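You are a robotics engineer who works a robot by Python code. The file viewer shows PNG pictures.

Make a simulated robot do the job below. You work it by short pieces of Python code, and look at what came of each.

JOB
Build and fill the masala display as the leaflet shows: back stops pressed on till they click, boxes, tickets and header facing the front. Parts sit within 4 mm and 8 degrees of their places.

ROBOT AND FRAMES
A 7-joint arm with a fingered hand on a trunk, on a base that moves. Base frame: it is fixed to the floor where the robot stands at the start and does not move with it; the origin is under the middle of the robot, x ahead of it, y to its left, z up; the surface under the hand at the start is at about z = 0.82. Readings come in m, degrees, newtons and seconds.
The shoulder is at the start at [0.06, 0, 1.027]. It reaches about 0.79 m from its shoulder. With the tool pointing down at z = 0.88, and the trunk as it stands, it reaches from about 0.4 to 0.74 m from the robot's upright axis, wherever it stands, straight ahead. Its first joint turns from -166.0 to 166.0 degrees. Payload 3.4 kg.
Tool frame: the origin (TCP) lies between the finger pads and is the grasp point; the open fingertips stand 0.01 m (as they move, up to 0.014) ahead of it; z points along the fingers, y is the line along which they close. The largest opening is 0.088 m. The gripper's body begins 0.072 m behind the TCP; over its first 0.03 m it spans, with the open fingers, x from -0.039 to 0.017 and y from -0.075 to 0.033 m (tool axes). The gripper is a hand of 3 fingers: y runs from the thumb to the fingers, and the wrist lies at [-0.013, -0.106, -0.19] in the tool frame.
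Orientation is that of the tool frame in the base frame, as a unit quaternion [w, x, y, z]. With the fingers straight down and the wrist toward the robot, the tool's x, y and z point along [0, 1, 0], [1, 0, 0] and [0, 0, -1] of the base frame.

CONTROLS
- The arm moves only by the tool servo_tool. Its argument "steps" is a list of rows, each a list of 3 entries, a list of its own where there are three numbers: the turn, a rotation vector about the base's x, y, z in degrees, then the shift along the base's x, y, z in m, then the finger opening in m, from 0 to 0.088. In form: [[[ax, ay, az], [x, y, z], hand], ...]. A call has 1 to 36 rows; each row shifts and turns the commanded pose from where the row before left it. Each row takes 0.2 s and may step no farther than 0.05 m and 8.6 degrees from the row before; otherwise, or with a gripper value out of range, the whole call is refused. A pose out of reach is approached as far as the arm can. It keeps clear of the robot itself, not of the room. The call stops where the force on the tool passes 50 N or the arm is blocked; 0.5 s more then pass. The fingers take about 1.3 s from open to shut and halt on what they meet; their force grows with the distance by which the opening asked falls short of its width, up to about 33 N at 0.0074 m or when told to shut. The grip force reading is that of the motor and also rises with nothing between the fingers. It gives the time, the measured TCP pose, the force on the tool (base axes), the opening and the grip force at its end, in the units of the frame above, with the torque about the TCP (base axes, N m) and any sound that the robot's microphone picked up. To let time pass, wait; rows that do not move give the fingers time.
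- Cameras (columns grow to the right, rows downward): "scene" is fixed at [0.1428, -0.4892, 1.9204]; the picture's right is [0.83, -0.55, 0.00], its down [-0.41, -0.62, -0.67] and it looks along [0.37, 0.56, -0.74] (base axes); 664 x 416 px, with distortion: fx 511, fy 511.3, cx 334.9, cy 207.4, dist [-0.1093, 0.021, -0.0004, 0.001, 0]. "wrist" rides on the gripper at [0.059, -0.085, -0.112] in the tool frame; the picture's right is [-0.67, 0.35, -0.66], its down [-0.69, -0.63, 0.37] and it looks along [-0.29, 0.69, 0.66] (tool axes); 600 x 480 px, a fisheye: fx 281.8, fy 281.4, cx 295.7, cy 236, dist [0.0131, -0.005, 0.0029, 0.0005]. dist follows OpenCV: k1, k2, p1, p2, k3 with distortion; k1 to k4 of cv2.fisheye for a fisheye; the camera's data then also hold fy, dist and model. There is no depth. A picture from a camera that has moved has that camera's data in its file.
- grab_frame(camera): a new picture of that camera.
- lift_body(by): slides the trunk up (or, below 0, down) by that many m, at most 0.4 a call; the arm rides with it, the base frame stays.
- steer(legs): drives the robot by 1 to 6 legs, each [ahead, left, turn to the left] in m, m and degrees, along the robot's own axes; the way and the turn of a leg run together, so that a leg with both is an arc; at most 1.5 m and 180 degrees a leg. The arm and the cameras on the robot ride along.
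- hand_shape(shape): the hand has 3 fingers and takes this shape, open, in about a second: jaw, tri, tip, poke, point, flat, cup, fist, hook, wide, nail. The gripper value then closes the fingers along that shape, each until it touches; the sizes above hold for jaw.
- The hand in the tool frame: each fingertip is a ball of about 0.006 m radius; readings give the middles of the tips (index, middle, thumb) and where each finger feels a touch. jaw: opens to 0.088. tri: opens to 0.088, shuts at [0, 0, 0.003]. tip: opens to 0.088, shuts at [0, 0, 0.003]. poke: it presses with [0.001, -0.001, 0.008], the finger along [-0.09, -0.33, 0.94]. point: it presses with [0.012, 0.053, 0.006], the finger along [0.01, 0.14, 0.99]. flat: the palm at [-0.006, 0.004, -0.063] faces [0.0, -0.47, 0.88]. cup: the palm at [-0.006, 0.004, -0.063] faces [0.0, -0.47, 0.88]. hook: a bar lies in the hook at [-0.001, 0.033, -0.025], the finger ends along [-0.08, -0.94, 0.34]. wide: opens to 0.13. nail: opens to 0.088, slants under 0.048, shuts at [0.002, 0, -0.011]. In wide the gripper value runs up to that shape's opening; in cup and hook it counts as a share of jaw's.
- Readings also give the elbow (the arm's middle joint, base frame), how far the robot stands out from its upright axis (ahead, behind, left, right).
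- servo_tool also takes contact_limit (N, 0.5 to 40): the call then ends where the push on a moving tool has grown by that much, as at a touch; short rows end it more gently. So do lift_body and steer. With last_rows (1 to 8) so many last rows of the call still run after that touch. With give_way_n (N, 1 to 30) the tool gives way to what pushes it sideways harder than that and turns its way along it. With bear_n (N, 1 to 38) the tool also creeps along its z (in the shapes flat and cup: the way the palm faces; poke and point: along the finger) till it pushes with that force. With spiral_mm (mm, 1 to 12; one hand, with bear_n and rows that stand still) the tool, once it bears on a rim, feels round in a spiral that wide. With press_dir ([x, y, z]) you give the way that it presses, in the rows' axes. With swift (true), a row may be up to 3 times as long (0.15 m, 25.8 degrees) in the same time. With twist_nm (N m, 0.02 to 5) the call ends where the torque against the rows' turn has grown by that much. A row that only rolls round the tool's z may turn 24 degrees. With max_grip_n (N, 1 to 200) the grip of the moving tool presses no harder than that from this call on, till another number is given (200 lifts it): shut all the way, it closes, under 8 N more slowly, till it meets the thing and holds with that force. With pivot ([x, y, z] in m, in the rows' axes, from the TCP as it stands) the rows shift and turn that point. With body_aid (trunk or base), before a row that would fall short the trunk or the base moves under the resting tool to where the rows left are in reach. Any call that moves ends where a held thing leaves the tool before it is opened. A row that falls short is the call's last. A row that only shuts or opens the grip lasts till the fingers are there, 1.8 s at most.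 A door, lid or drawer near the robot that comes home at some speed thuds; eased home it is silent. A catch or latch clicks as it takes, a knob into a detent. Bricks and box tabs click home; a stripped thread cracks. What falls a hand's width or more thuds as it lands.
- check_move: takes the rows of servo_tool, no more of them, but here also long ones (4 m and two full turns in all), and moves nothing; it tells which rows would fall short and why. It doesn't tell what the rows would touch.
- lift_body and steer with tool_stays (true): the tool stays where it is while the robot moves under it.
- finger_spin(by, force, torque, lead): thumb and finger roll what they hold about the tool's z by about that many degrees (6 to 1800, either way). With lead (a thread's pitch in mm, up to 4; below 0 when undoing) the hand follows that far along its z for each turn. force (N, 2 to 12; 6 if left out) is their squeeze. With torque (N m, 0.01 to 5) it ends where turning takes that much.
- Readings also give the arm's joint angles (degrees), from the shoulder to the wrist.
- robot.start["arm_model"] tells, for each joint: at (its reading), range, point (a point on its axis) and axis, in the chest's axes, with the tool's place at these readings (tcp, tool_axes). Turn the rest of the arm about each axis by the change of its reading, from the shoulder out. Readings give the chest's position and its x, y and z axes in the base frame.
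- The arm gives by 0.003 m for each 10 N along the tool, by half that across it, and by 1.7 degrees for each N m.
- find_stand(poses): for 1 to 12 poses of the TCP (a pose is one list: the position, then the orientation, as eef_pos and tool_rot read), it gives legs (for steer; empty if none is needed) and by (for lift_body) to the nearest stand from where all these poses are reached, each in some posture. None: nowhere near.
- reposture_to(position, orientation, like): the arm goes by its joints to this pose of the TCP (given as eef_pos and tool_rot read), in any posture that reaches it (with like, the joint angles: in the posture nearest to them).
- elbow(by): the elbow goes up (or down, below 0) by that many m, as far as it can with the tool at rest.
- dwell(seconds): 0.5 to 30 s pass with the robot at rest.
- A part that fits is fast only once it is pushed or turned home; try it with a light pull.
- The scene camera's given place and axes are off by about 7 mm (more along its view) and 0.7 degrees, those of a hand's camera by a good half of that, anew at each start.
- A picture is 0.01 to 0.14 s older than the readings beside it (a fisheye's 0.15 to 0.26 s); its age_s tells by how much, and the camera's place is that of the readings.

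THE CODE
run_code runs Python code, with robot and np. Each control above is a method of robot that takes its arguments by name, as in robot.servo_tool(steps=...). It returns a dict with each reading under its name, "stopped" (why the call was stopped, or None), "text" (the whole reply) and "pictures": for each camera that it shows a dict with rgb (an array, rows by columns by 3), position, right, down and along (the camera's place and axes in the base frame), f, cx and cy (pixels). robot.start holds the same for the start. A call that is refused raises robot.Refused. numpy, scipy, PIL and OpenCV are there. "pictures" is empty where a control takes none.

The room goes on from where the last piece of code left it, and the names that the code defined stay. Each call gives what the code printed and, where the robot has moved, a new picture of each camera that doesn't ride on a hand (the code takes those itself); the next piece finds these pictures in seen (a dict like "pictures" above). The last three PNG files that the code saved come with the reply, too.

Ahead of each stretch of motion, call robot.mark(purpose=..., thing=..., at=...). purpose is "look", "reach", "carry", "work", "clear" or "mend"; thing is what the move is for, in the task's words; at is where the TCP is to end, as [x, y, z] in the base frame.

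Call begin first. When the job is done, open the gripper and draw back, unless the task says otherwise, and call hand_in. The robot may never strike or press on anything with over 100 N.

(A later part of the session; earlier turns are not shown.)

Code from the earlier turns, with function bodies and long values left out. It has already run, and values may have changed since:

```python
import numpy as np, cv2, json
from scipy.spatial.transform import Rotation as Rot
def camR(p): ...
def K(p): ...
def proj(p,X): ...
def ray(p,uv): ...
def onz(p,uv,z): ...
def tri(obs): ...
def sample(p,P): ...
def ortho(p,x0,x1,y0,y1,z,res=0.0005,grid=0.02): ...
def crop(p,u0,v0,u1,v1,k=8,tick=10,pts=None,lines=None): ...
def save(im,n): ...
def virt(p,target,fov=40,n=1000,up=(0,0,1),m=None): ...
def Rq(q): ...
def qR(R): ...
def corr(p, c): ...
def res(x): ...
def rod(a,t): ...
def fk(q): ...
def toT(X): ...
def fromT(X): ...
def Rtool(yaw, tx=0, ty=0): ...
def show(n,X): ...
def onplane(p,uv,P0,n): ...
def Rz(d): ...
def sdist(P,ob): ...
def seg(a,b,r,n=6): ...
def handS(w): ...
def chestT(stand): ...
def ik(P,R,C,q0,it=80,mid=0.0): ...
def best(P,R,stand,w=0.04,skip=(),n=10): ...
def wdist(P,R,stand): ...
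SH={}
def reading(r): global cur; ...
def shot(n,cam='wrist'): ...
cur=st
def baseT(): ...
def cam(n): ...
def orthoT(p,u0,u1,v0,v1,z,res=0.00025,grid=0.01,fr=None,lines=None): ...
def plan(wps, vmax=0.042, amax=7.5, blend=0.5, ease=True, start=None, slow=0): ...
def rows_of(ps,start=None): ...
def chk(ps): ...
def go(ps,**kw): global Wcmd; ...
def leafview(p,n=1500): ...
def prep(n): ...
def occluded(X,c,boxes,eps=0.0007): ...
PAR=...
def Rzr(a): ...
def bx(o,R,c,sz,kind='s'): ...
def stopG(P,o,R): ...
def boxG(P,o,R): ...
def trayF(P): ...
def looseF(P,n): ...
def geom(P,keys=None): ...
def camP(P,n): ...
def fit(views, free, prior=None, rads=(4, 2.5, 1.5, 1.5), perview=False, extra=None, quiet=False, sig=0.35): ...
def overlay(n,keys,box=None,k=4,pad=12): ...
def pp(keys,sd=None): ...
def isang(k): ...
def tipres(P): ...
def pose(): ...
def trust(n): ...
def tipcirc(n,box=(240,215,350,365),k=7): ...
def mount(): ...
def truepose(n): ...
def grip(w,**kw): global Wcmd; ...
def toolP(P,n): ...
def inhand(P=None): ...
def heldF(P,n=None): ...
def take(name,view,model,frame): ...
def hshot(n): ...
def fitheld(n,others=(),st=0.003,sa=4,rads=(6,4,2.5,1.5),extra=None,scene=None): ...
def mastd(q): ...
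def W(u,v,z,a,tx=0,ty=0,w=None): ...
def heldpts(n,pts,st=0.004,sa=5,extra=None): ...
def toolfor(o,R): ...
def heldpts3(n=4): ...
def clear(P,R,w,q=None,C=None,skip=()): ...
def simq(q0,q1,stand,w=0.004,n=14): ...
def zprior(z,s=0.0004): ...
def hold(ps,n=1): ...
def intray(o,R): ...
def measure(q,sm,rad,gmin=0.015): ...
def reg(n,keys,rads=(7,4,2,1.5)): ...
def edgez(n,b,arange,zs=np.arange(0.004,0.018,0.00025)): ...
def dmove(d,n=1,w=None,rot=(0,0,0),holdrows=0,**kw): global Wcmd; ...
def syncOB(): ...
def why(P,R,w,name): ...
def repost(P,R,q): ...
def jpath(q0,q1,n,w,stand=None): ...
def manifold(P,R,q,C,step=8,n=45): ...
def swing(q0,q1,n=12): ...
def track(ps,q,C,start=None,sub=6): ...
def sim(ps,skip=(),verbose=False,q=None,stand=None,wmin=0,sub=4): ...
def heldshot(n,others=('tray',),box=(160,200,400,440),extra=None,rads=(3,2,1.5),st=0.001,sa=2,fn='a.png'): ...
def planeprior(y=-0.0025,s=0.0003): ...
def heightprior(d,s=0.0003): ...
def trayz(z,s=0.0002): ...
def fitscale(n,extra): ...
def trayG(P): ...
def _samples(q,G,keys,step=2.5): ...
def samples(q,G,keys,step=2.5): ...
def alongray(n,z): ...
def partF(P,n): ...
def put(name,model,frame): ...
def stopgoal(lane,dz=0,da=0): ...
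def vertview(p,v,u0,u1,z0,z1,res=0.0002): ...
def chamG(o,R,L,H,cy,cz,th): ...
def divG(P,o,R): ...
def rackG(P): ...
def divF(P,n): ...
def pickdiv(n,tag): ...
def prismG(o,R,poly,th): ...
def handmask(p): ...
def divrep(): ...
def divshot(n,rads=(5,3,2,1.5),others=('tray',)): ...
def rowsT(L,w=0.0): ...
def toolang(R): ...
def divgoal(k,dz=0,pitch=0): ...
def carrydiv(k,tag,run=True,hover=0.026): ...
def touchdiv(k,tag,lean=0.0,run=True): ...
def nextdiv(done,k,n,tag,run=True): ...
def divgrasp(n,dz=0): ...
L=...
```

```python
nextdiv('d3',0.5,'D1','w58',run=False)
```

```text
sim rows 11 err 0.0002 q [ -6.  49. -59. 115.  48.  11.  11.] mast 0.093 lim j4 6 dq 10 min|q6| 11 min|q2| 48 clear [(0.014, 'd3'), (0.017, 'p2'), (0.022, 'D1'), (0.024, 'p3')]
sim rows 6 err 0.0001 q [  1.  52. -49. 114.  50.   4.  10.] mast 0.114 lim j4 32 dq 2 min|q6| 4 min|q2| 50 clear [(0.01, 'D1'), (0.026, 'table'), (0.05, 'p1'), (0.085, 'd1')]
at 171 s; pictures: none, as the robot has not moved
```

```python
nextdiv('d3',0.5,'D1','w58')
P,_=truepose('w58'); o,R=divF(PAR,'D1'); d=(P-o)@R*1000
if abs(d[0]-2.5)<4 and abs(d[1])<5:
    ok=pickdiv('D1','w59'); print(ok, cur['grasp_force'], cur['width'])
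save(SH['w58']['rgb'],'c.png')
```

```text
sim rows 11 err 0.0002 q [ -6.  49. -59. 115.  48.  11.  11.] mast 0.093 lim j4 6 dq 10 min|q6| 11 min|q2| 48 clear [(0.014, 'd3'), (0.017, 'p2'), (0.022, 'D1'), (0.024, 'p3')]
sim rows 6 err 0.0001 q [  1.  52. -49. 114.  50.   4.  10.] mast 0.114 lim j4 32 dq 2 min|q6| 4 min|q2| 50 clear [(0.01, 'D1'), (0.026, 'table'), (0.05, 'p1'), (0.085, 'd1')]
t 173.0 stop None T [0.6322 0.1084 0.8611] F [0.2, -0.3, -0.3] M [0.01, 0.02, 0.0] w 0.0323 g 0.0 q [-68.3, 65.5, -68.4, 139.0, 57.6, 21.2, 49.6]
    mean force: [-0.01, -0.05, 0.25] | joints allow a turn about the tool's z of: [170.0, -20.0]
t 175.9 stop None T [ 0.6201 -0.1372  0.9001] F [1.0, 0.0, -0.9] M [0.0, 0.01, 0.02] w 0.0323 g 0.0 q [-5.3, 48.9, -57.9, 114.6, 45.2, 10.6, 13.0]
    joints allow a turn about the tool's z of: [150.0, -230.0]
   off aim mm [-0.4 -1.  -1.4] deg [-0.02  0.06  0.22]
[('w58', 168, 0.13)]
w58_0=-0.09  w58_1=-0.03  w58_2=0.12  w58_3=0.39  w58_4=-0.21  w58_5=-0.67
TCP in divider frame [ 3.1663 -0.5001 76.8631]
t 178.2 stop None T [ 0.6213 -0.1371  0.8557] F [0.3, 0.0, 0.3] M [0.02, -0.01, -0.03] w 0.0323 g 0.1 q [1.3, 52.9, -48.9, 112.8, 47.5, 4.3, 13.2]
    joints allow a turn about the tool's z of: [150.0, -230.0]
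   off aim mm [ 0.7 -1.  -0.8] deg [-0.03 -0.06 -0.25]
[('w59a', 155, 0.16)]
w59a_0=-0.01  w59a_1=-0.03  w59a_2=0.01  w59a_3=0.50  w59a_4=-0.66  w59a_5=-0.05
TCP in divider frame [ 3.7229 -0.1845 32.5748]
t 180.2 stop None T [ 0.6211 -0.1372  0.8558] F [0.9, -0.5, -0.4] M [0.0, 0.03, -0.05] w 0.001 g 12.1 q [1.3, 52.8, -48.9, 112.8, 47.5, 4.3, 13.2]
    mean force: [-0.08, 0.05, 0.07] | touch: [[0.0062, -0.0002, 0.0024], [-0.0086, 0.0002, 0.0016], [0.0001, -0.004, 0.0014]] | joints allow a turn about the tool's z of: [150.0, -230.0]
[[0.0043, 0.0028, 0.0033], [-0.0099, 0.004, 0.0016], [0.0002, -0.0077, 0.0019]]
Hx=0.35  Hy=-5.22  Hz=32.49  Hxa=0.00  Hya=0.00  Hza=0.00
[('w59b', 231, 0.17)]
Hx=0.21(0.18)  Hy=-5.65(0.19)  Hz=30.88(0.36)  Hxa=-0.10(0.27)  Hya=1.36(0.20)  Hza=0.35(0.20)
held origin T [ 0.6204 -0.1331  0.826 ] rot(T) [-89.68   0.88  -0.1 ]
TCP in held frame [ 3.5452 -0.2332 31.1931]
True 12.1 0.001
at 180 s; pictures: scene, b.png, a.png, c.png
```

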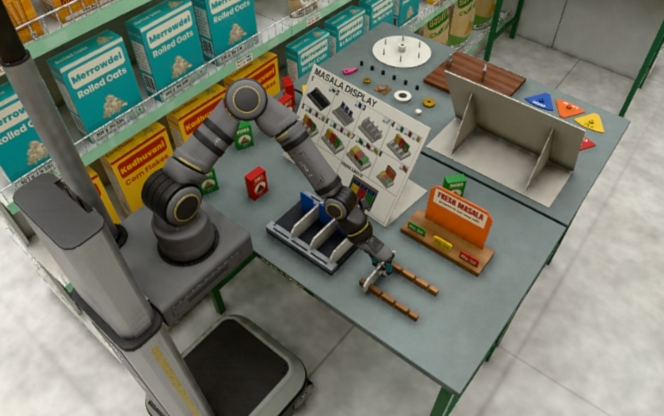

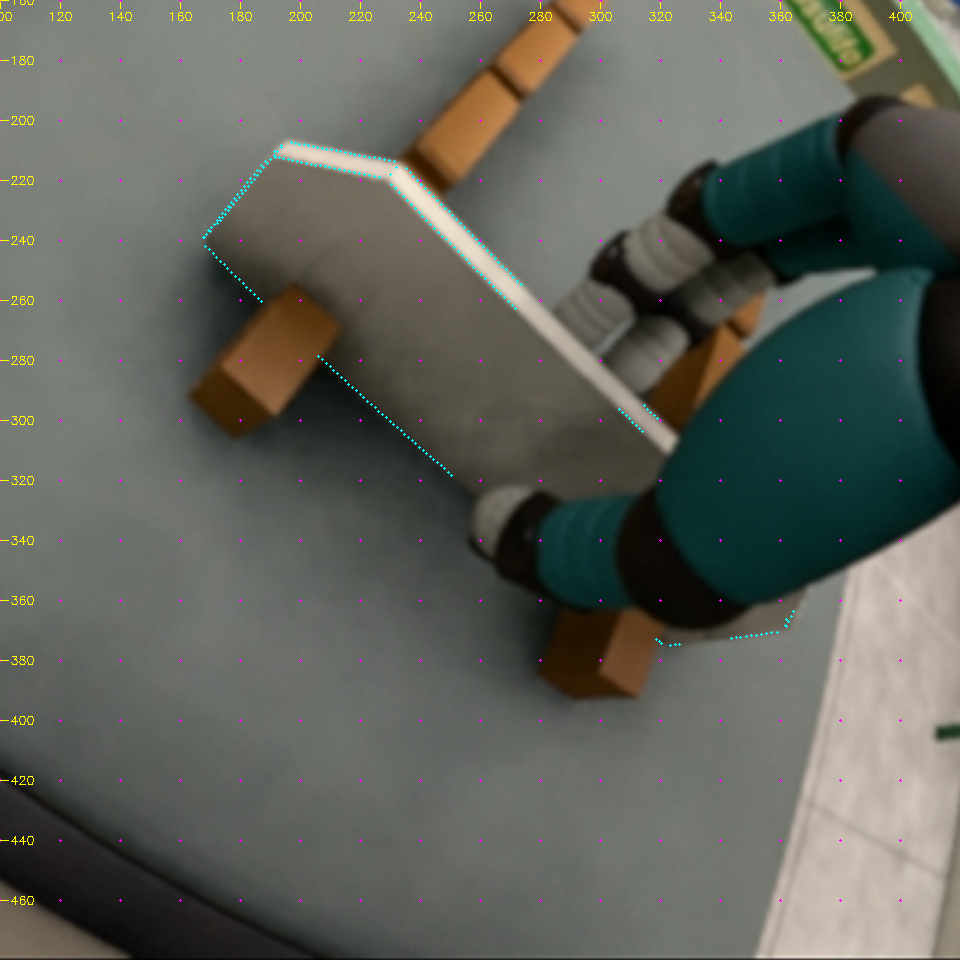

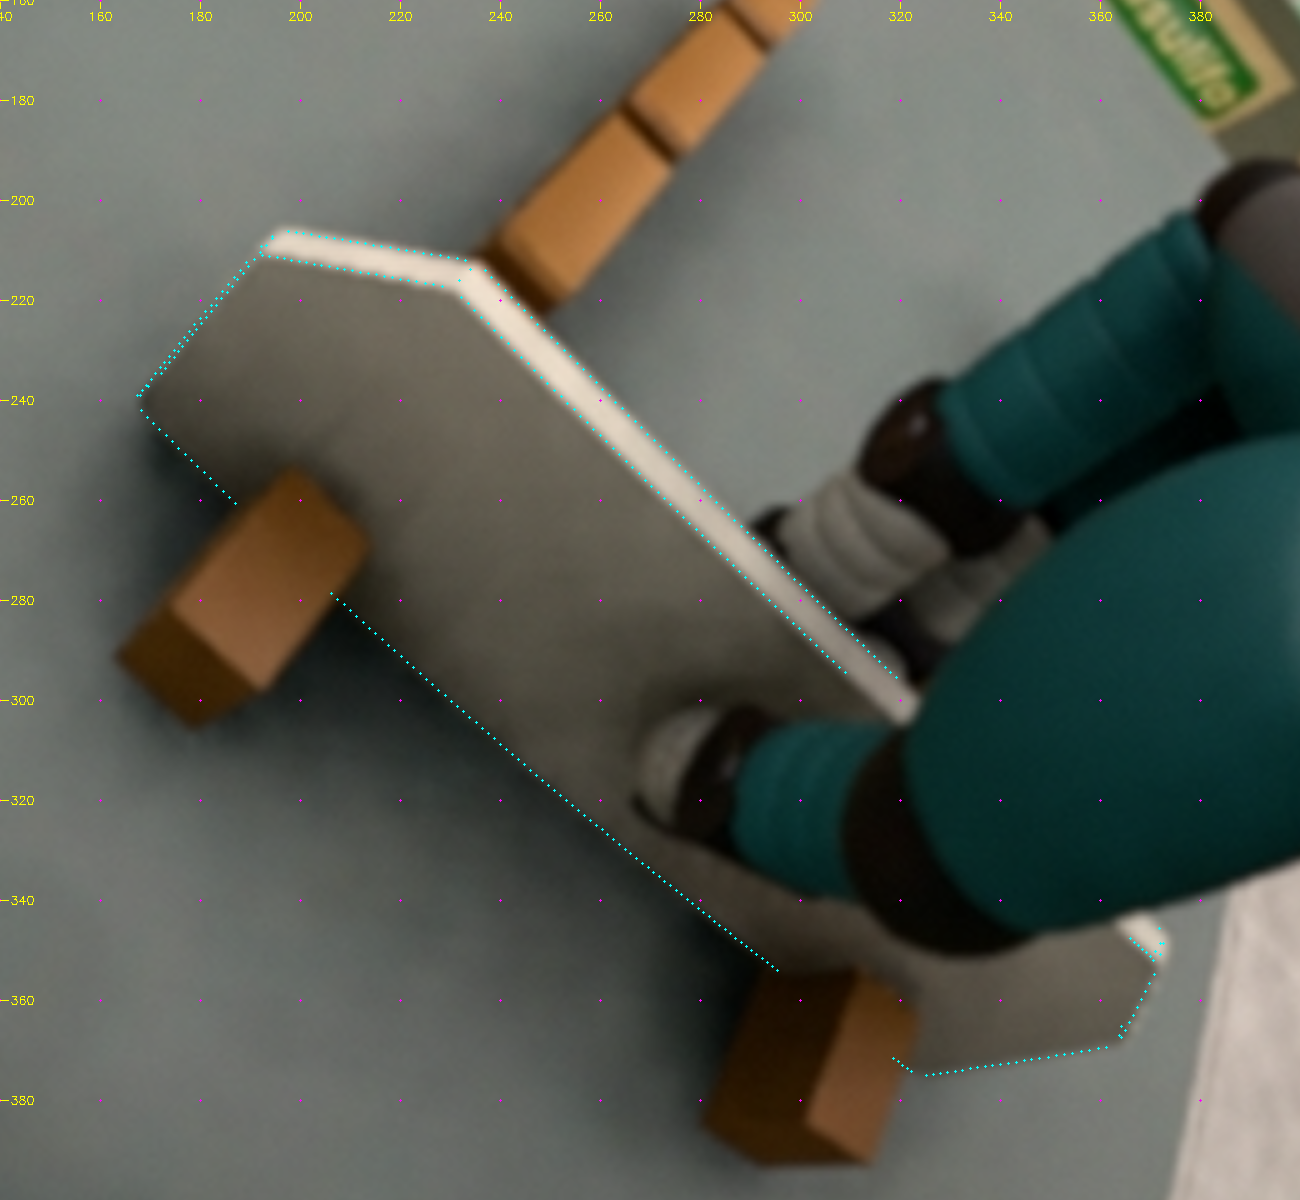

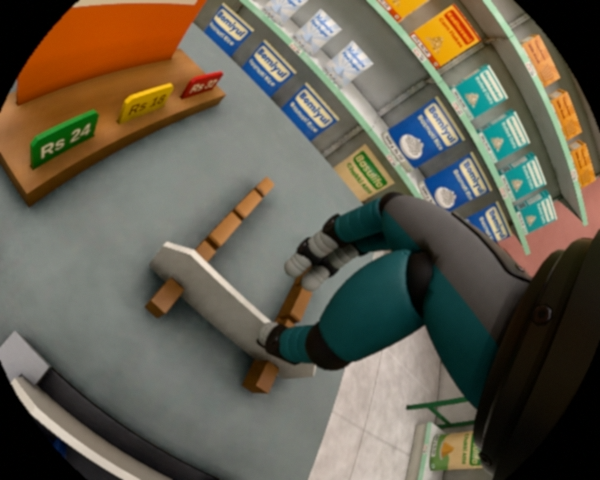

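```python
trust('w59b'); carrydiv(1.5,'w60',run=False)
```

```text
sim rows 5 err 0.0 q [ -2.  50. -54. 115.  46.   7.  13.] mast 0.114 lim j4 32 dq 1 min|q6| 4 min|q2| 50 clear [(0.011, 'H-table'), (0.032, 'table'), (0.056, 'p1'), (0.082, 'd1')]
sim rows 13 err 0.0002 q [-91.  71. -90. 137.  41.  50.  61.] mast 0.061 lim j4 8 dq 9 min|q6| 8 min|q2| 47 clear [(0.014, 'H-p1'), (0.017, 'H-p2'), (0.021, 'H-p3'), (0.036, 'H-d1')]
sim rows 6 err 0.0 q [-86.  73. -77. 137.  48.  43.  63.] mast 0.063 lim j4 10 dq 3 min|q6| 43 min|q2| 71 clear [(0.01, 'H-p3'), (0.01, 'H-railB'), (0.01, 'H-railF'), (0.021, 'p3')]
at 180 s; pictures: none, as the robot has not moved
```

```python
e=carrydiv(1.5,'w60'); print(np.round(toolang(pose()[1]),1),cur['fingertips'])
```

```text
sim rows 5 err 0.0 q [ -2.  50. -54. 115.  46.   7.  13.] mast 0.114 lim j4 32 dq 1 min|q6| 4 min|q2| 50 clear [(0.011, 'H-table'), (0.032, 'table'), (0.056, 'p1'), (0.082, 'd1')]
sim rows 13 err 0.0002 q [-91.  71. -90. 137.  41.  50.  61.] mast 0.061 lim j4 8 dq 9 min|q6| 8 min|q2| 47 clear [(0.014, 'H-p1'), (0.017, 'H-p2'), (0.021, 'H-p3'), (0.036, 'H-d1')]
sim rows 6 err 0.0 q [-86.  73. -77. 137.  48.  43.  63.] mast 0.063 lim j4 10 dq 3 min|q6| 43 min|q2| 71 clear [(0.01, 'H-p3'), (0.01, 'H-railB'), (0.01, 'H-railF'), (0.021, 'p3')]
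t 181.6 stop None T [ 0.621  -0.1367  0.879 ] F [0.0, -0.2, -0.6] M [0.02, -0.01, -0.04] w 0.0 g 12.1 q [-2.4, 50.9, -53.8, 113.8, 46.3, 7.8, 13.6]
    touch: [[0.001, -0.0005, 0.0027], [-0.0078, 0.0, 0.0018], [-0.0015, -0.0051, 0.0022]] | joints allow a turn about the tool's z of: [150.0, -230.0]
   off aim mm [ 0.8  0.4 -2.2] deg [-0.03  0.07 -0.07]
t 186.0 stop None T [0.6295 0.1699 0.8912] F [0.0, -0.2, -0.1] M [-0.01, 0.03, 0.01] w 0.0003 g 12.2 q [-85.6, 73.7, -77.8, 136.3, 49.3, 43.0, 62.0]
    mean force: [0.16, 0.05, -0.46] | touch: [[0.0058, -0.0011, 0.0037], [-0.0099, 0.001, 0.0028], [-0.0003, -0.0035, 0.0027]] | joints allow a turn about the tool's z of: [150.0, -20.0]
   off aim mm [-0.4 -1.5  1.7] deg [ 0.14  0.04 -0.12]
[('w60', 284, 0.14)]
w60_0=0.05  w60_1=0.04  w60_2=0.07  w60_3=0.47  w60_4=-0.59  w60_5=-0.37
[('w60', 231, 0.12)]
Hx=1.03(0.25)  Hy=-5.84(0.22)  Hz=29.79(0.40)  Hxa=1.52(0.32)  Hya=2.11(0.21)  Hza=7.44(0.19)
held origin T [0.6304 0.1751 0.8609] rot(T) [-82.98   0.74   1.58]
back end [ 67.  107.   41.9] front end [-66.3  90.7  38.2] lean -0.93
[-88.6   3.8   0.2] [[0.0062, 0.0027, 0.0044], [-0.0094, 0.005, 0.0029], [-0.0006, -0.0075, 0.003]]
at 186 s; pictures: scene, a.png
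```

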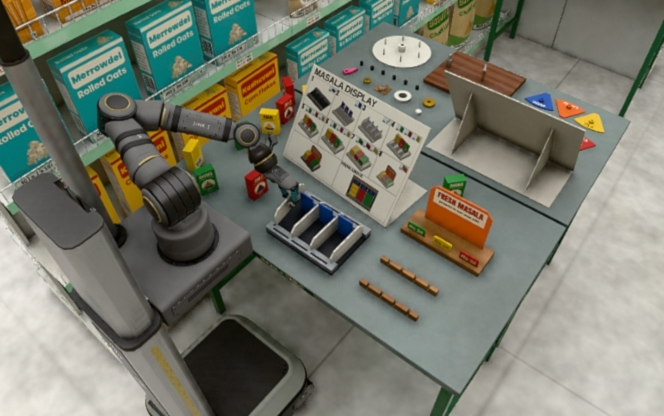

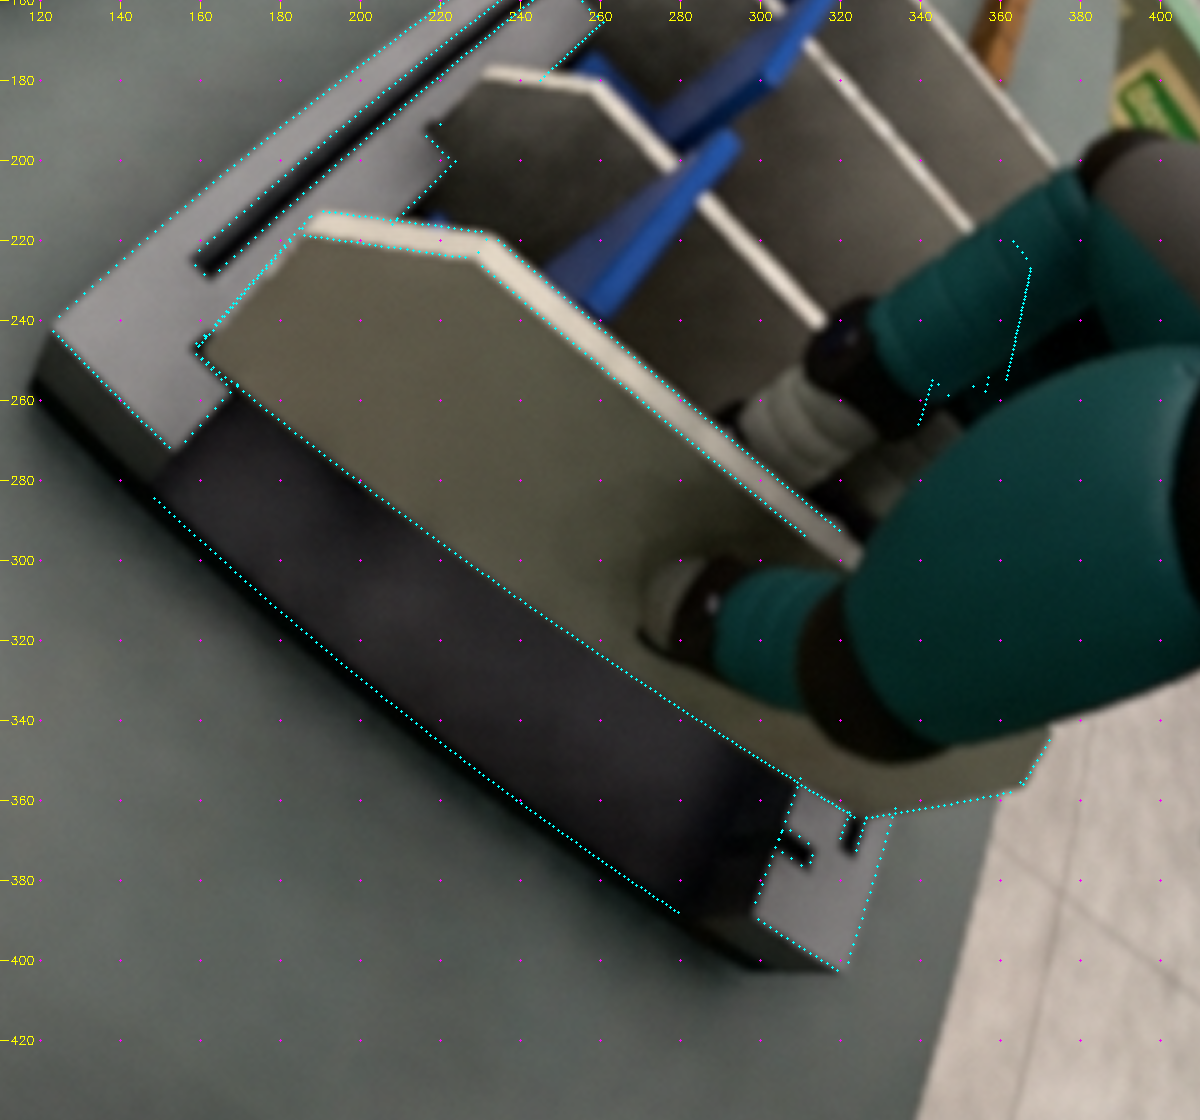

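```python
def touchdiv(k,tag,run=True):
    bias=fromT([0.0002,0.0011,0])
    P1,R1=toolfor(*divgoal(k,0.0205)); P2,R2=toolfor(*divgoal(k,0.0150)); P1=P1+bias; P2=P2+bias
    p1=plan([(P1,R1,0.)],vmax=0.004,amax=2.5,blend=0); p2=plan([(P2,R2,0.)],vmax=0.0016,blend=0,ease=False,start=(P1,R1))
    q=sim(p1+p2)
    if not run: return
    robot.mark(purpose='carry',thing='divider',at=list(toolfor(*divgoal(k))[0]))
    go(hold(p1+p2),contact_limit=2.5)
    return divshot(tag)
e=touchdiv(1.5,'w61'); print(cur['fingertips'])
```

```text
sim rows 8 err 0.0001 q [-83.  78. -76. 132.  48.  50.  70.] mast 0.073 lim j4 11 dq 2 min|q6| 43 min|q2| 75 clear [(-0.001, 'H-railB'), (-0.001, 'H-railF'), (0.011, 'H-p3'), (0.017, 'H-tray')]
t 188.2 stop stopped in row 8: the force on the tool changed by as much as was asked; the commanded pose now lies on the row's line, as far along as the tool got T [0.6292 0.1732 0.879 ] F [-0.6, 0.2, 2.0] M [-0.01, -0.04, 0.0] w 0.0003 g 12.2 q [-82.6, 77.5, -75.9, 131.2, 48.0, 49.7, 69.6]
    touch: [[0.0065, 0.0004, 0.0037], [-0.0095, 0.0009, 0.0018], [0.0014, -0.0043, 0.0024]] | joints allow a turn about the tool's z of: [140.0, -30.0] | stopped in row 8: the force on the tool changed by as much as was asked; the commanded pose now lies on the row's line, as far along as the tool got
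   off aim mm [-0.4  0.6  1.5] deg [-0.04 -0.09  0.13]
[('w61', 290, 0.14)]
w61_0=0.07  w61_1=0.02  w61_2=-0.07  w61_3=0.13  w61_4=-1.01  w61_5=-0.73
[('w61', 246, 0.15)]
Hx=1.75(0.21)  Hy=-5.28(0.20)  Hz=30.06(0.38)  Hxa=1.45(0.29)  Hya=1.72(0.21)  Hza=4.34(0.18)
held origin T [0.6311 0.1763 0.8505] rot(T) [-93.08  -0.36   0.07]
back end [68.1 96.4 29.7] front end [-66.  103.7  29.5] lean 0.36
[[0.0062, 0.0027, 0.0044], [-0.0084, 0.0058, 0.0017], [0.0004, -0.0084, 0.003]]
at 188 s; pictures: scene, a.png
```

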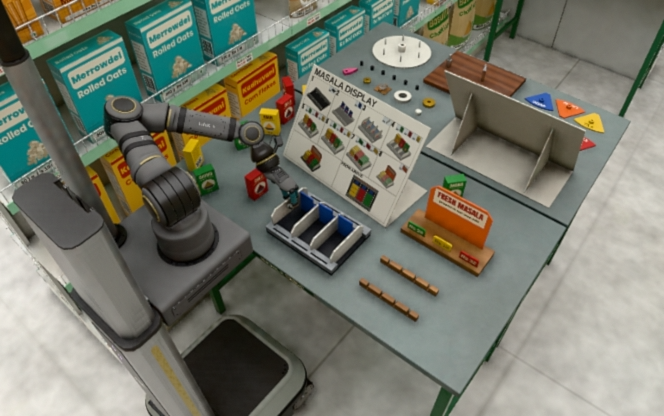

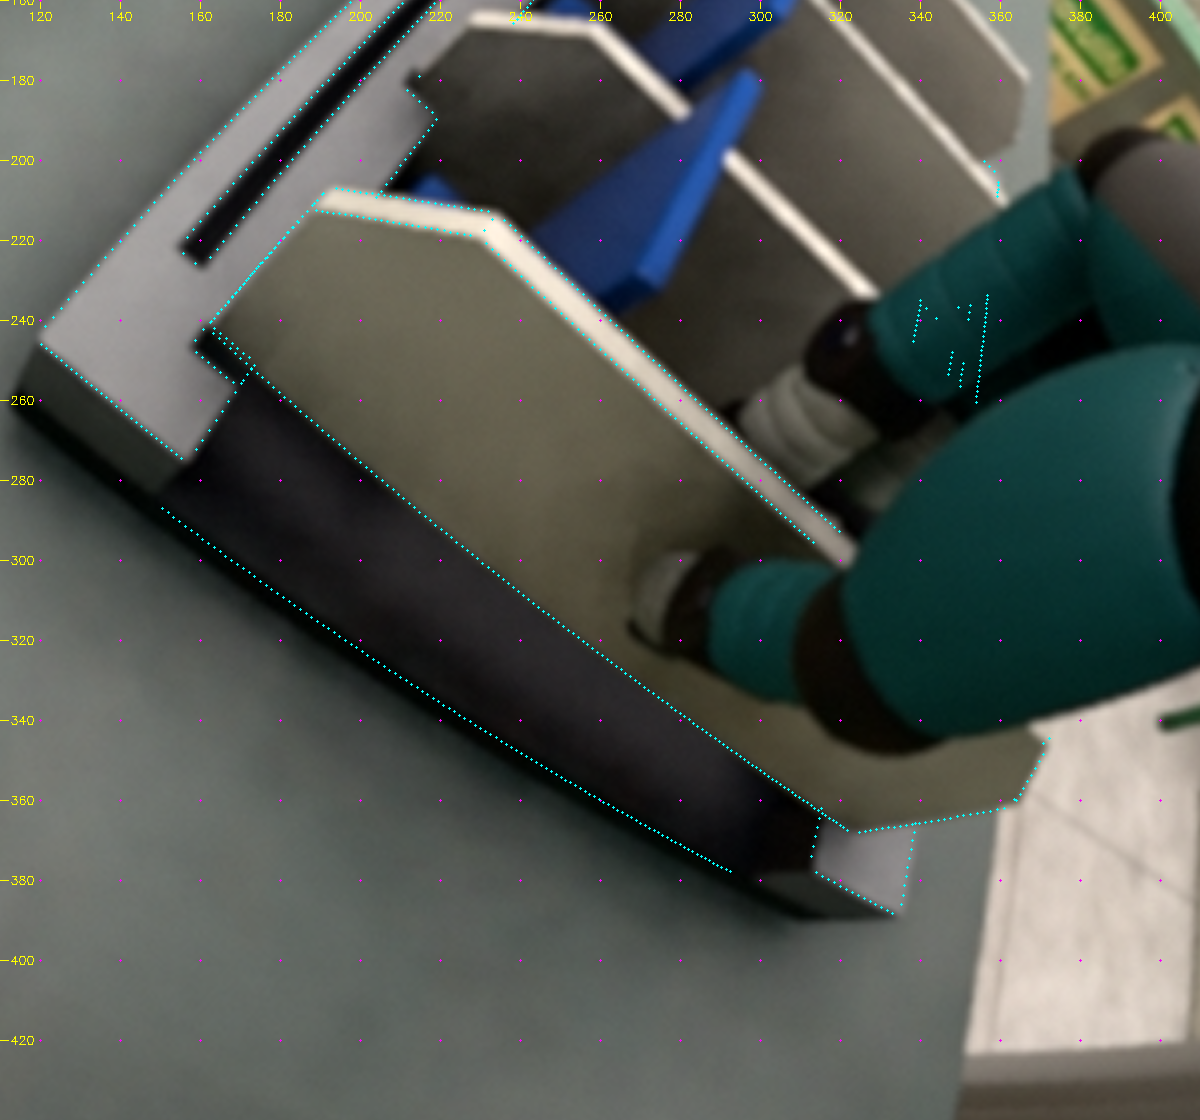

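```python
robot.mark(purpose='work',thing='divider',at=list(toolfor(*divgoal(1.5))[0]))
L=[((0,0,0.5),(0,0,0.0003))]+[((0,0,0.55),(0,0,0))]*6+[((0,0,0),(0,0,0))]*2
r=reading(robot.servo_tool(steps=rowsT(L),bear_n=1.0,press_dir=[0,0,-1]))
print(cur['fingertips'])
e=divshot('w62')
```

```text
t 190.2 stop None T [0.6292 0.1733 0.8786] F [-0.4, 0.6, 0.2] M [-0.02, 0.01, -0.05] w 0.0002 g 12.3 q [-83.6, 76.1, -75.6, 132.9, 48.5, 46.4, 66.3]
    mean force: [-0.25, -0.06, 0.4] | touch: [[0.0079, -0.0008, 0.0033], [-0.0089, -0.0003, 0.0021], [0.0023, -0.0051, 0.0021]] | joints allow a turn about the tool's z of: [150.0, -30.0]
[[0.0085, 0.0012, 0.0032], [-0.009, 0.0037, 0.0026], [0.0014, -0.0092, 0.0033]]
[('w62', 277, 0.15)]
w62_0=0.07  w62_1=-0.02  w62_2=0.04  w62_3=1.02  w62_4=0.25  w62_5=-0.39
[('w62', 241, 0.14)]
Hx=2.91(0.23)  Hy=-6.39(0.20)  Hz=30.12(0.39)  Hxa=2.04(0.30)  Hya=2.30(0.21)  Hza=5.46(0.19)
held origin T [0.6322 0.1773 0.8493] rot(T) [-88.11   0.36   0.49]
back end [ 69.3 103.3  29. ] front end [-65.   98.9  27.9] lean -0.38
at 190 s; pictures: scene, a.png
```

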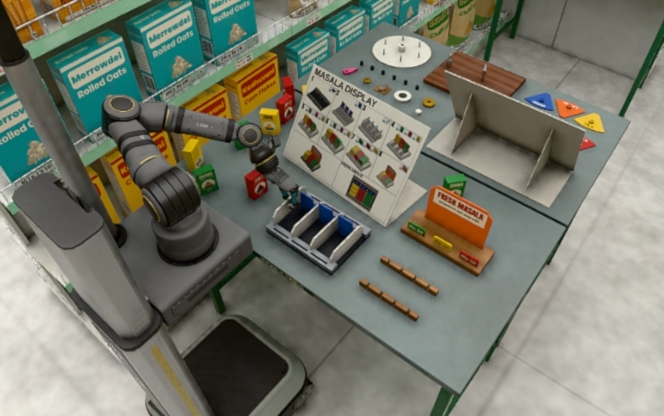

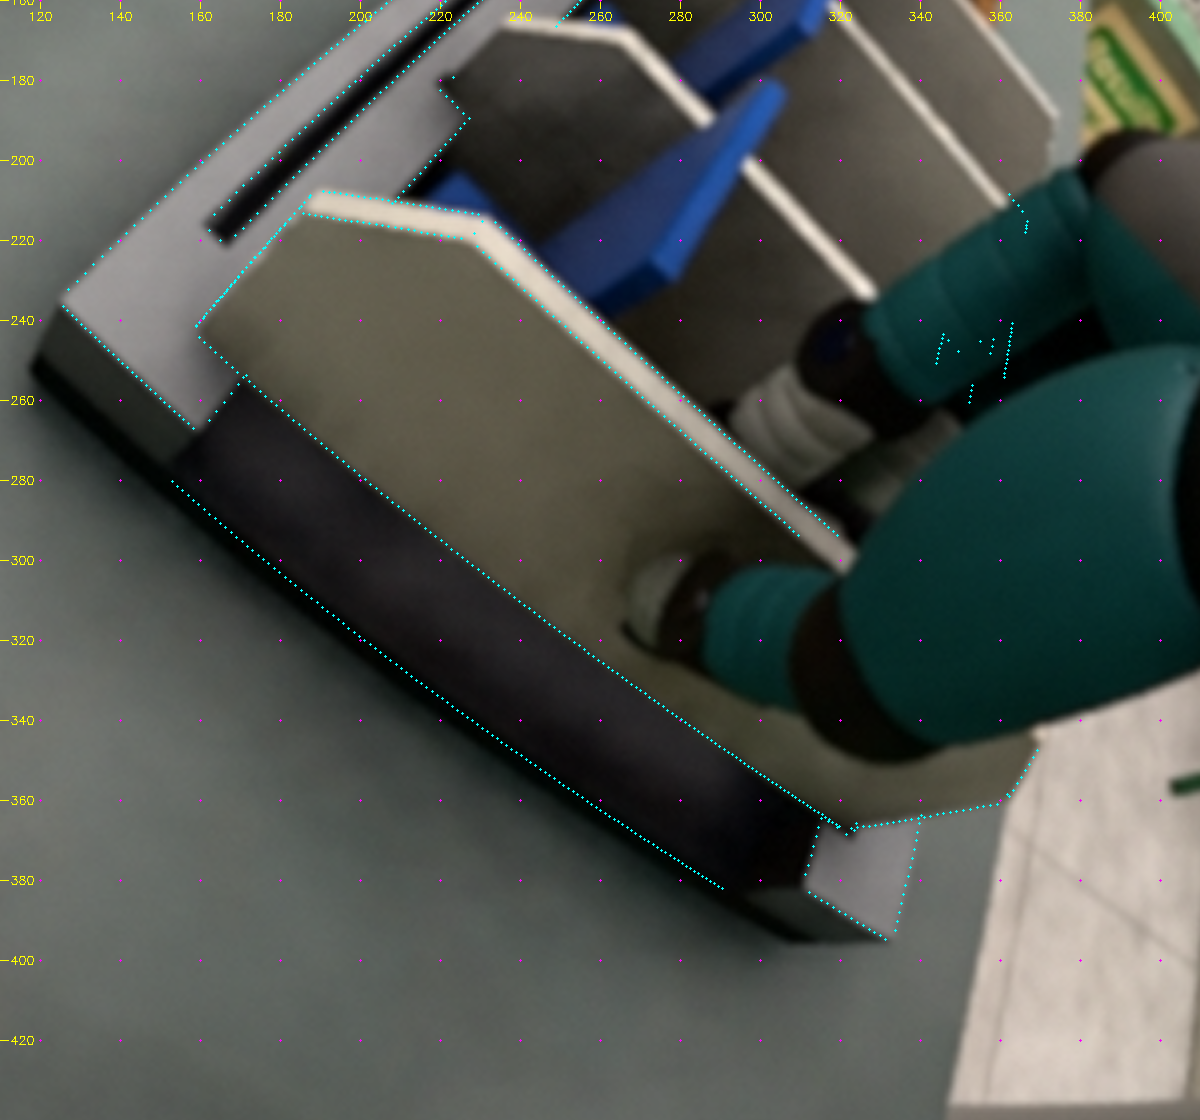

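```python
robot.mark(purpose='work',thing='divider',at=list(toolfor(*divgoal(1.5))[0]))
L=[((0,-0.3,0),(-0.0012,0,0))]*2+[((0,0,-0.33),(0,-0.0004,0))]*6+[((0,0,0),(0,0,0))]*2
r=reading(robot.servo_tool(steps=rowsT(L),bear_n=1.0,press_dir=[0,0,-1]))
print(cur['fingertips'])
e=divshot('w63')
```

```text
t 192.4 stop None T [0.6282 0.1689 0.8781] F [2.5, 0.4, 0.4] M [0.03, -0.02, 0.02] w 0.0006 g 11.7 q [-83.3, 76.6, -75.5, 133.0, 48.7, 47.0, 67.9]
    mean force: [2.61, -0.08, 0.36] | touch: [[0.0014, 0.0002, 0.0026], [-0.0078, 0.0001, 0.0017], [0.0011, -0.0057, 0.0021]] | joints allow a turn about the tool's z of: [150.0, -30.0]
[[0.0014, 0.0033, 0.003], [-0.009, 0.0037, 0.0026], [0.0017, -0.0082, 0.0024]]
[('w63', 286, 0.17)]
w63_0=0.08  w63_1=-0.04  w63_2=-0.12  w63_3=1.09  w63_4=-1.97  w63_5=-0.42
[('w63', 240, 0.16)]
Hx=3.01(0.23)  Hy=-4.42(0.22)  Hz=29.62(0.40)  Hxa=3.79(0.28)  Hya=-1.98(0.20)  Hza=2.38(0.19)
held origin T [0.6309 0.1728 0.8494] rot(T) [-93.19  -4.09   2.95]
back end [67.8 93.1 32. ] front end [-66.1 100.1  25.1] lean 4.24
at 192 s; pictures: scene, a.png
```

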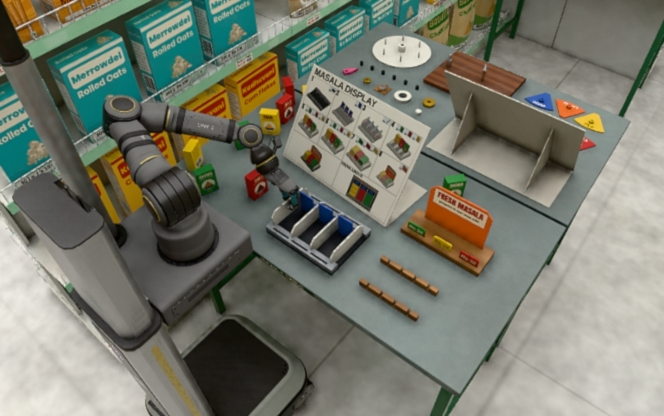

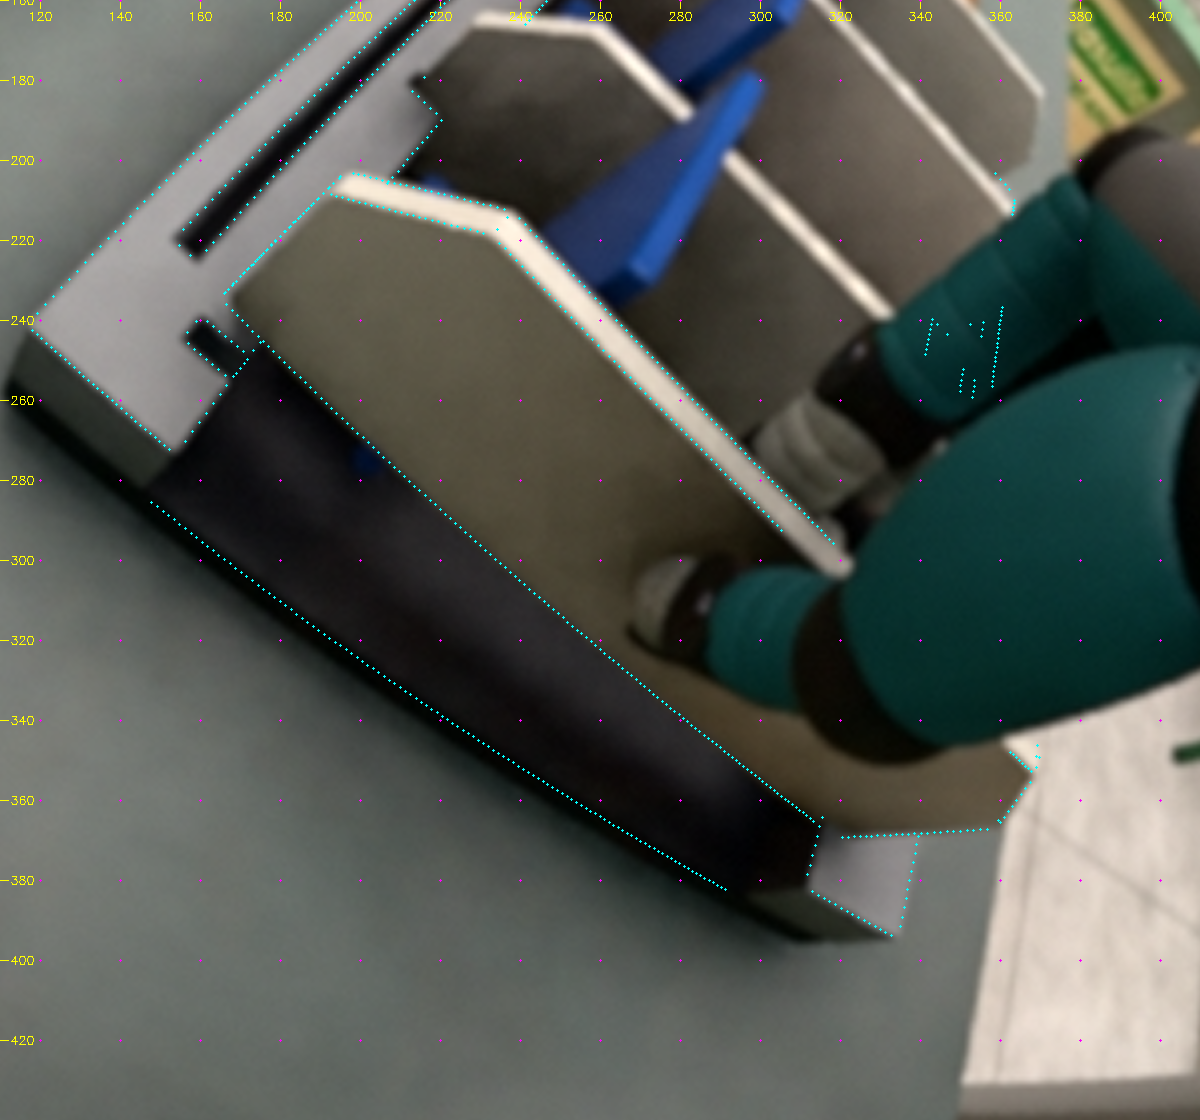

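```python
robot.mark(purpose='work',thing='divider',at=list(toolfor(*divgoal(1.5))[0]))
P1,R1=toolfor(*divgoal(1.5,0.0150,pitch=2.4)); P1=P1+fromT([0.0012,0.0013,0])
print(np.round(toT(P1-pose()[0])*1000,1), np.round(toT(Rot.from_matrix(R1@pose()[1].T).as_rotvec(degrees=True)),1))
ps=plan([(P1,R1,0.)],vmax=0.0015,amax=1.5,blend=0,ease=False)
go(hold(ps,1))
print(cur['fingertips'])
e=divshot('w64')
```

```text
[ 0.8  1.1 -2.3] [4.1 0.4 3.2]
t 193.8 stop None T [0.6283 0.1715 0.8759] F [0.4, 1.0, 0.0] M [0.04, -0.01, -0.04] w 0.0001 g 12.1 q [-81.3, 71.8, -75.1, 134.8, 50.6, 43.0, 61.1]
    touch: [[0.0089, -0.0018, 0.003], [-0.0096, -0.0011, 0.0016], [0.0019, -0.0052, 0.0026]] | joints allow a turn about the tool's z of: [150.0, -30.0]
   off aim mm [-0.5 -0.5 -1.1] deg [-0.23  0.17  0.11]
[[0.0084, 0.0017, 0.0029], [-0.009, 0.0037, 0.0026], [0.0005, -0.0086, 0.0015]]
[('w64', 283, 0.16)]
w64_0=0.08  w64_1=-0.04  w64_2=-0.05  w64_3=1.56  w64_4=-0.83  w64_5=0.13
[('w64', 220, 0.12)]
Hx=5.86(0.25)  Hy=-7.75(0.21)  Hz=29.62(0.40)  Hxa=5.93(0.31)  Hya=3.28(0.24)  Hza=5.27(0.19)
held origin T [0.6328 0.1794 0.8459] rot(T) [-86.91   5.     4.85]
back end [ 69.6 106.3  30.7] front end [-64.1 100.1  19.4] lean -5.23
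at 194 s; pictures: scene, a.png
```

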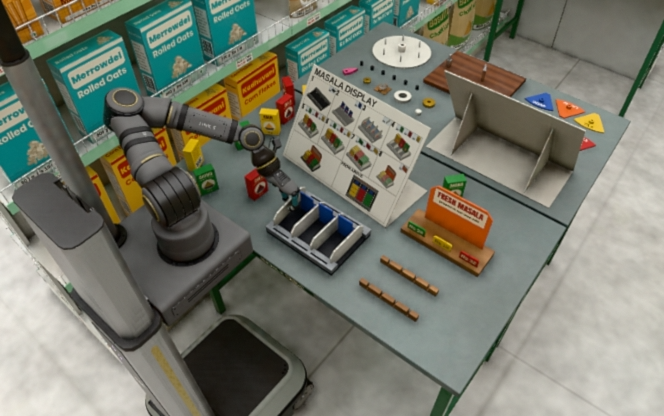

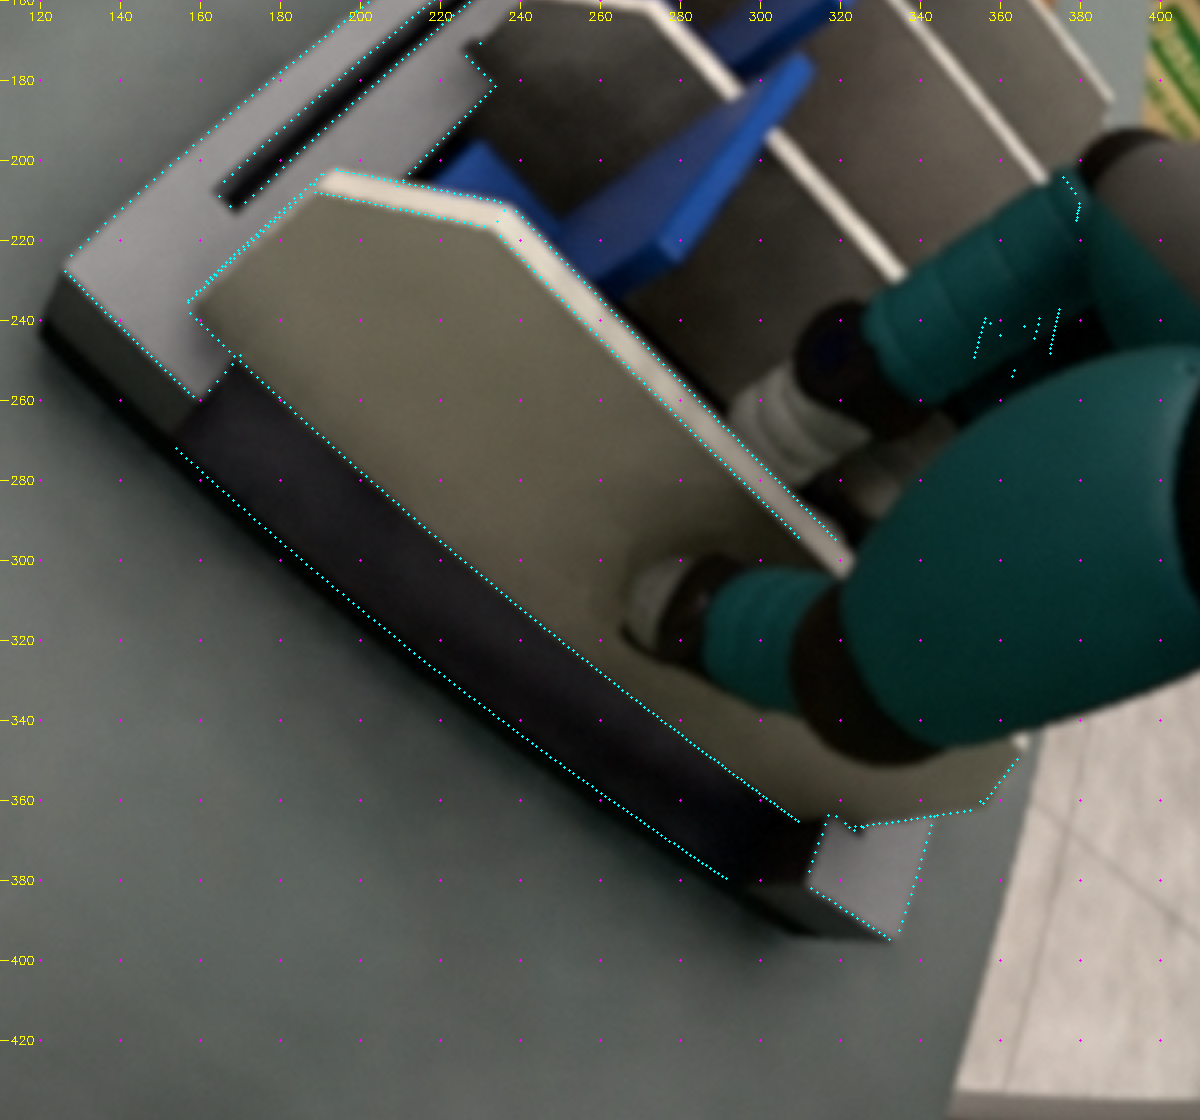

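```python
robot.mark(purpose='work',thing='divider',at=list(toolfor(*divgoal(1.5))[0]))
L=[((-0.6,0,-0.3),(-0.0009,0,-0.001))]*3+[((-0.3,0,-0.25),(0,-0.0002,0))]*4+[((0,0,0),(0,0,0))]*2
r=reading(robot.servo_tool(steps=rowsT(L),bear_n=1.5,press_dir=[0,0,-1],max_grip_n=7))
print(cur['fingertips'])
e=divshot('w65')
```

```text
t 195.8 stop None T [0.6271 0.1703 0.8734] F [3.3, 1.7, 1.3] M [0.02, -0.03, 0.01] w 0.0003 g 7.0 q [-82.8, 75.2, -74.4, 133.9, 49.6, 44.7, 65.8]
    mean force: [3.46, 1.54, 0.99] | touch: [[0.0048, 0.0, 0.0033], [-0.0094, 0.0006, 0.002], [0.0005, -0.0038, 0.0033]] | joints allow a turn about the tool's z of: [150.0, -30.0]
[[0.0053, 0.004, 0.0046], [-0.0088, 0.0052, 0.0039], [0.0009, -0.0074, 0.0022]]
[('w65', 283, 0.15)]
w65_0=0.03  w65_1=0.00  w65_2=-0.01  w65_3=0.27  w65_4=-0.17  w65_5=-0.07
[('w65', 226, 0.14)]
Hx=5.72(0.23)  Hy=-6.76(0.19)  Hz=29.57(0.38)  Hxa=7.35(0.29)  Hya=3.80(0.25)  Hza=3.70(0.19)
held origin T [0.6319 0.1756 0.8437] rot(T) [-90.15   2.51   6.22]
back end [68.6 98.9 30.1] front end [-65.  100.   15.5] lean -2.47
at 196 s; pictures: scene, a.png
```

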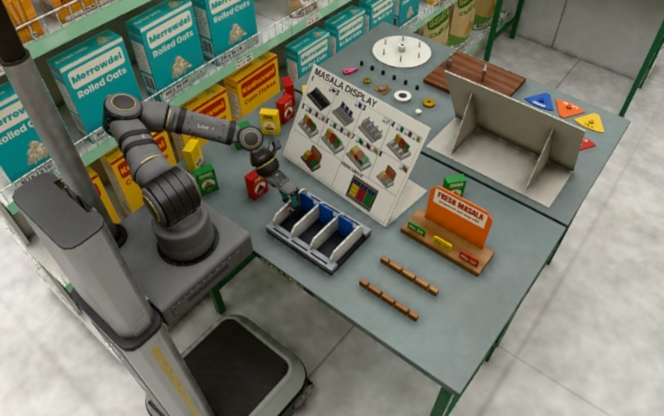

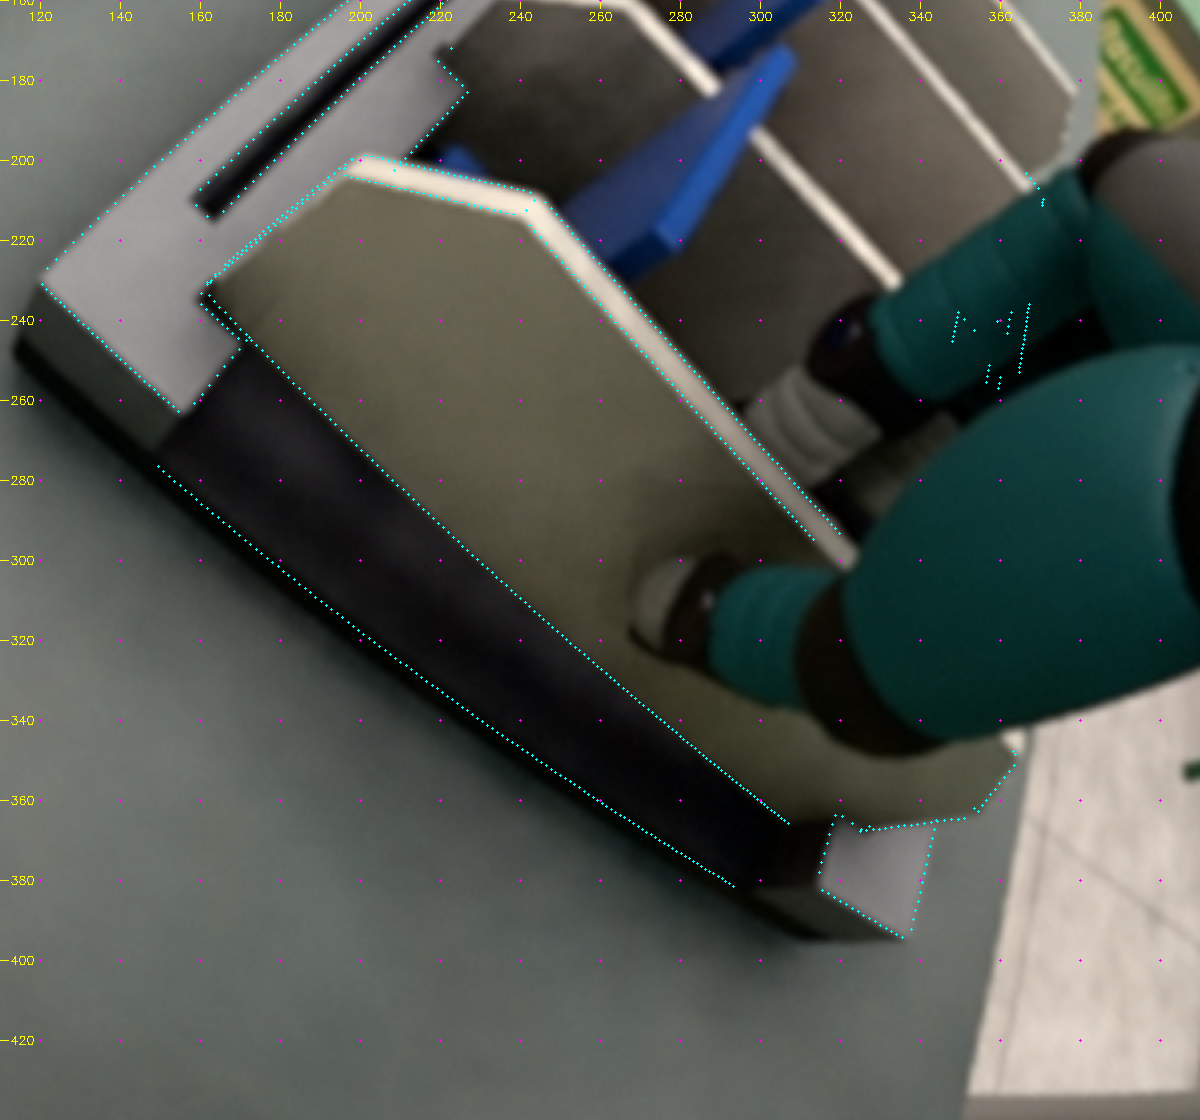

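```python
robot.mark(purpose='work',thing='divider',at=list(toolfor(*divgoal(1.5))[0]))
L=[((0,0.5,0),(0.0004,0.0007,-0.0006)),((0,0.6,0),(0.0003,0.0003,-0.001))]+[((0.3,0.6,0),(0.0005,0,-0.0014))]*6+[((0,0,0),(0,0,-0.0012))]*2+[((0,0,0),(0,0,0))]
r=reading(robot.servo_tool(steps=rowsT(L),contact_limit=4.0))
print(cur['fingertips'])
e=divshot('w66')
```

```text
t 198.4 stop stopped in row 11: the force on the tool changed by as much as was asked; the commanded pose now lies on the row's line, as far along as the tool got T [0.63   0.173  0.8625] F [0.4, -0.4, 2.0] M [0.0, 0.04, 0.02] w 0.0017 g 7.1 q [-78.1, 75.4, -72.6, 129.2, 47.6, 48.0, 64.3]
    touch: [[0.0056, -0.0011, 0.0032], [-0.0105, -0.0002, 0.0021], [0.0002, -0.0039, 0.0018]] | joints allow a turn about the tool's z of: [140.0, -40.0] | stopped in row 11: the force on the tool changed by as much as was asked; the commanded pose now lies on the row's line, as far along as the tool got
[[0.0044, 0.0028, 0.0049], [-0.0088, 0.0043, 0.0017], [-0.0001, -0.0081, 0.002]]
[('w66', 282, 0.14)]
w66_0=0.04  w66_1=0.01  w66_2=0.00  w66_3=-0.42  w66_4=0.12  w66_5=0.10
[('w66', 206, 0.13)]
Hx=4.35(0.28)  Hy=-5.36(0.24)  Hz=29.27(0.46)  Hxa=6.41(0.32)  Hya=0.49(0.24)  Hza=4.31(0.21)
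held origin T [0.6309 0.1763 0.8339] rot(T) [-89.75   0.75   0.22]
back end [ 68.  100.4  13.3] front end [-66.3  99.9  12.8] lean -0.75
at 198 s; pictures: scene, a.png
```

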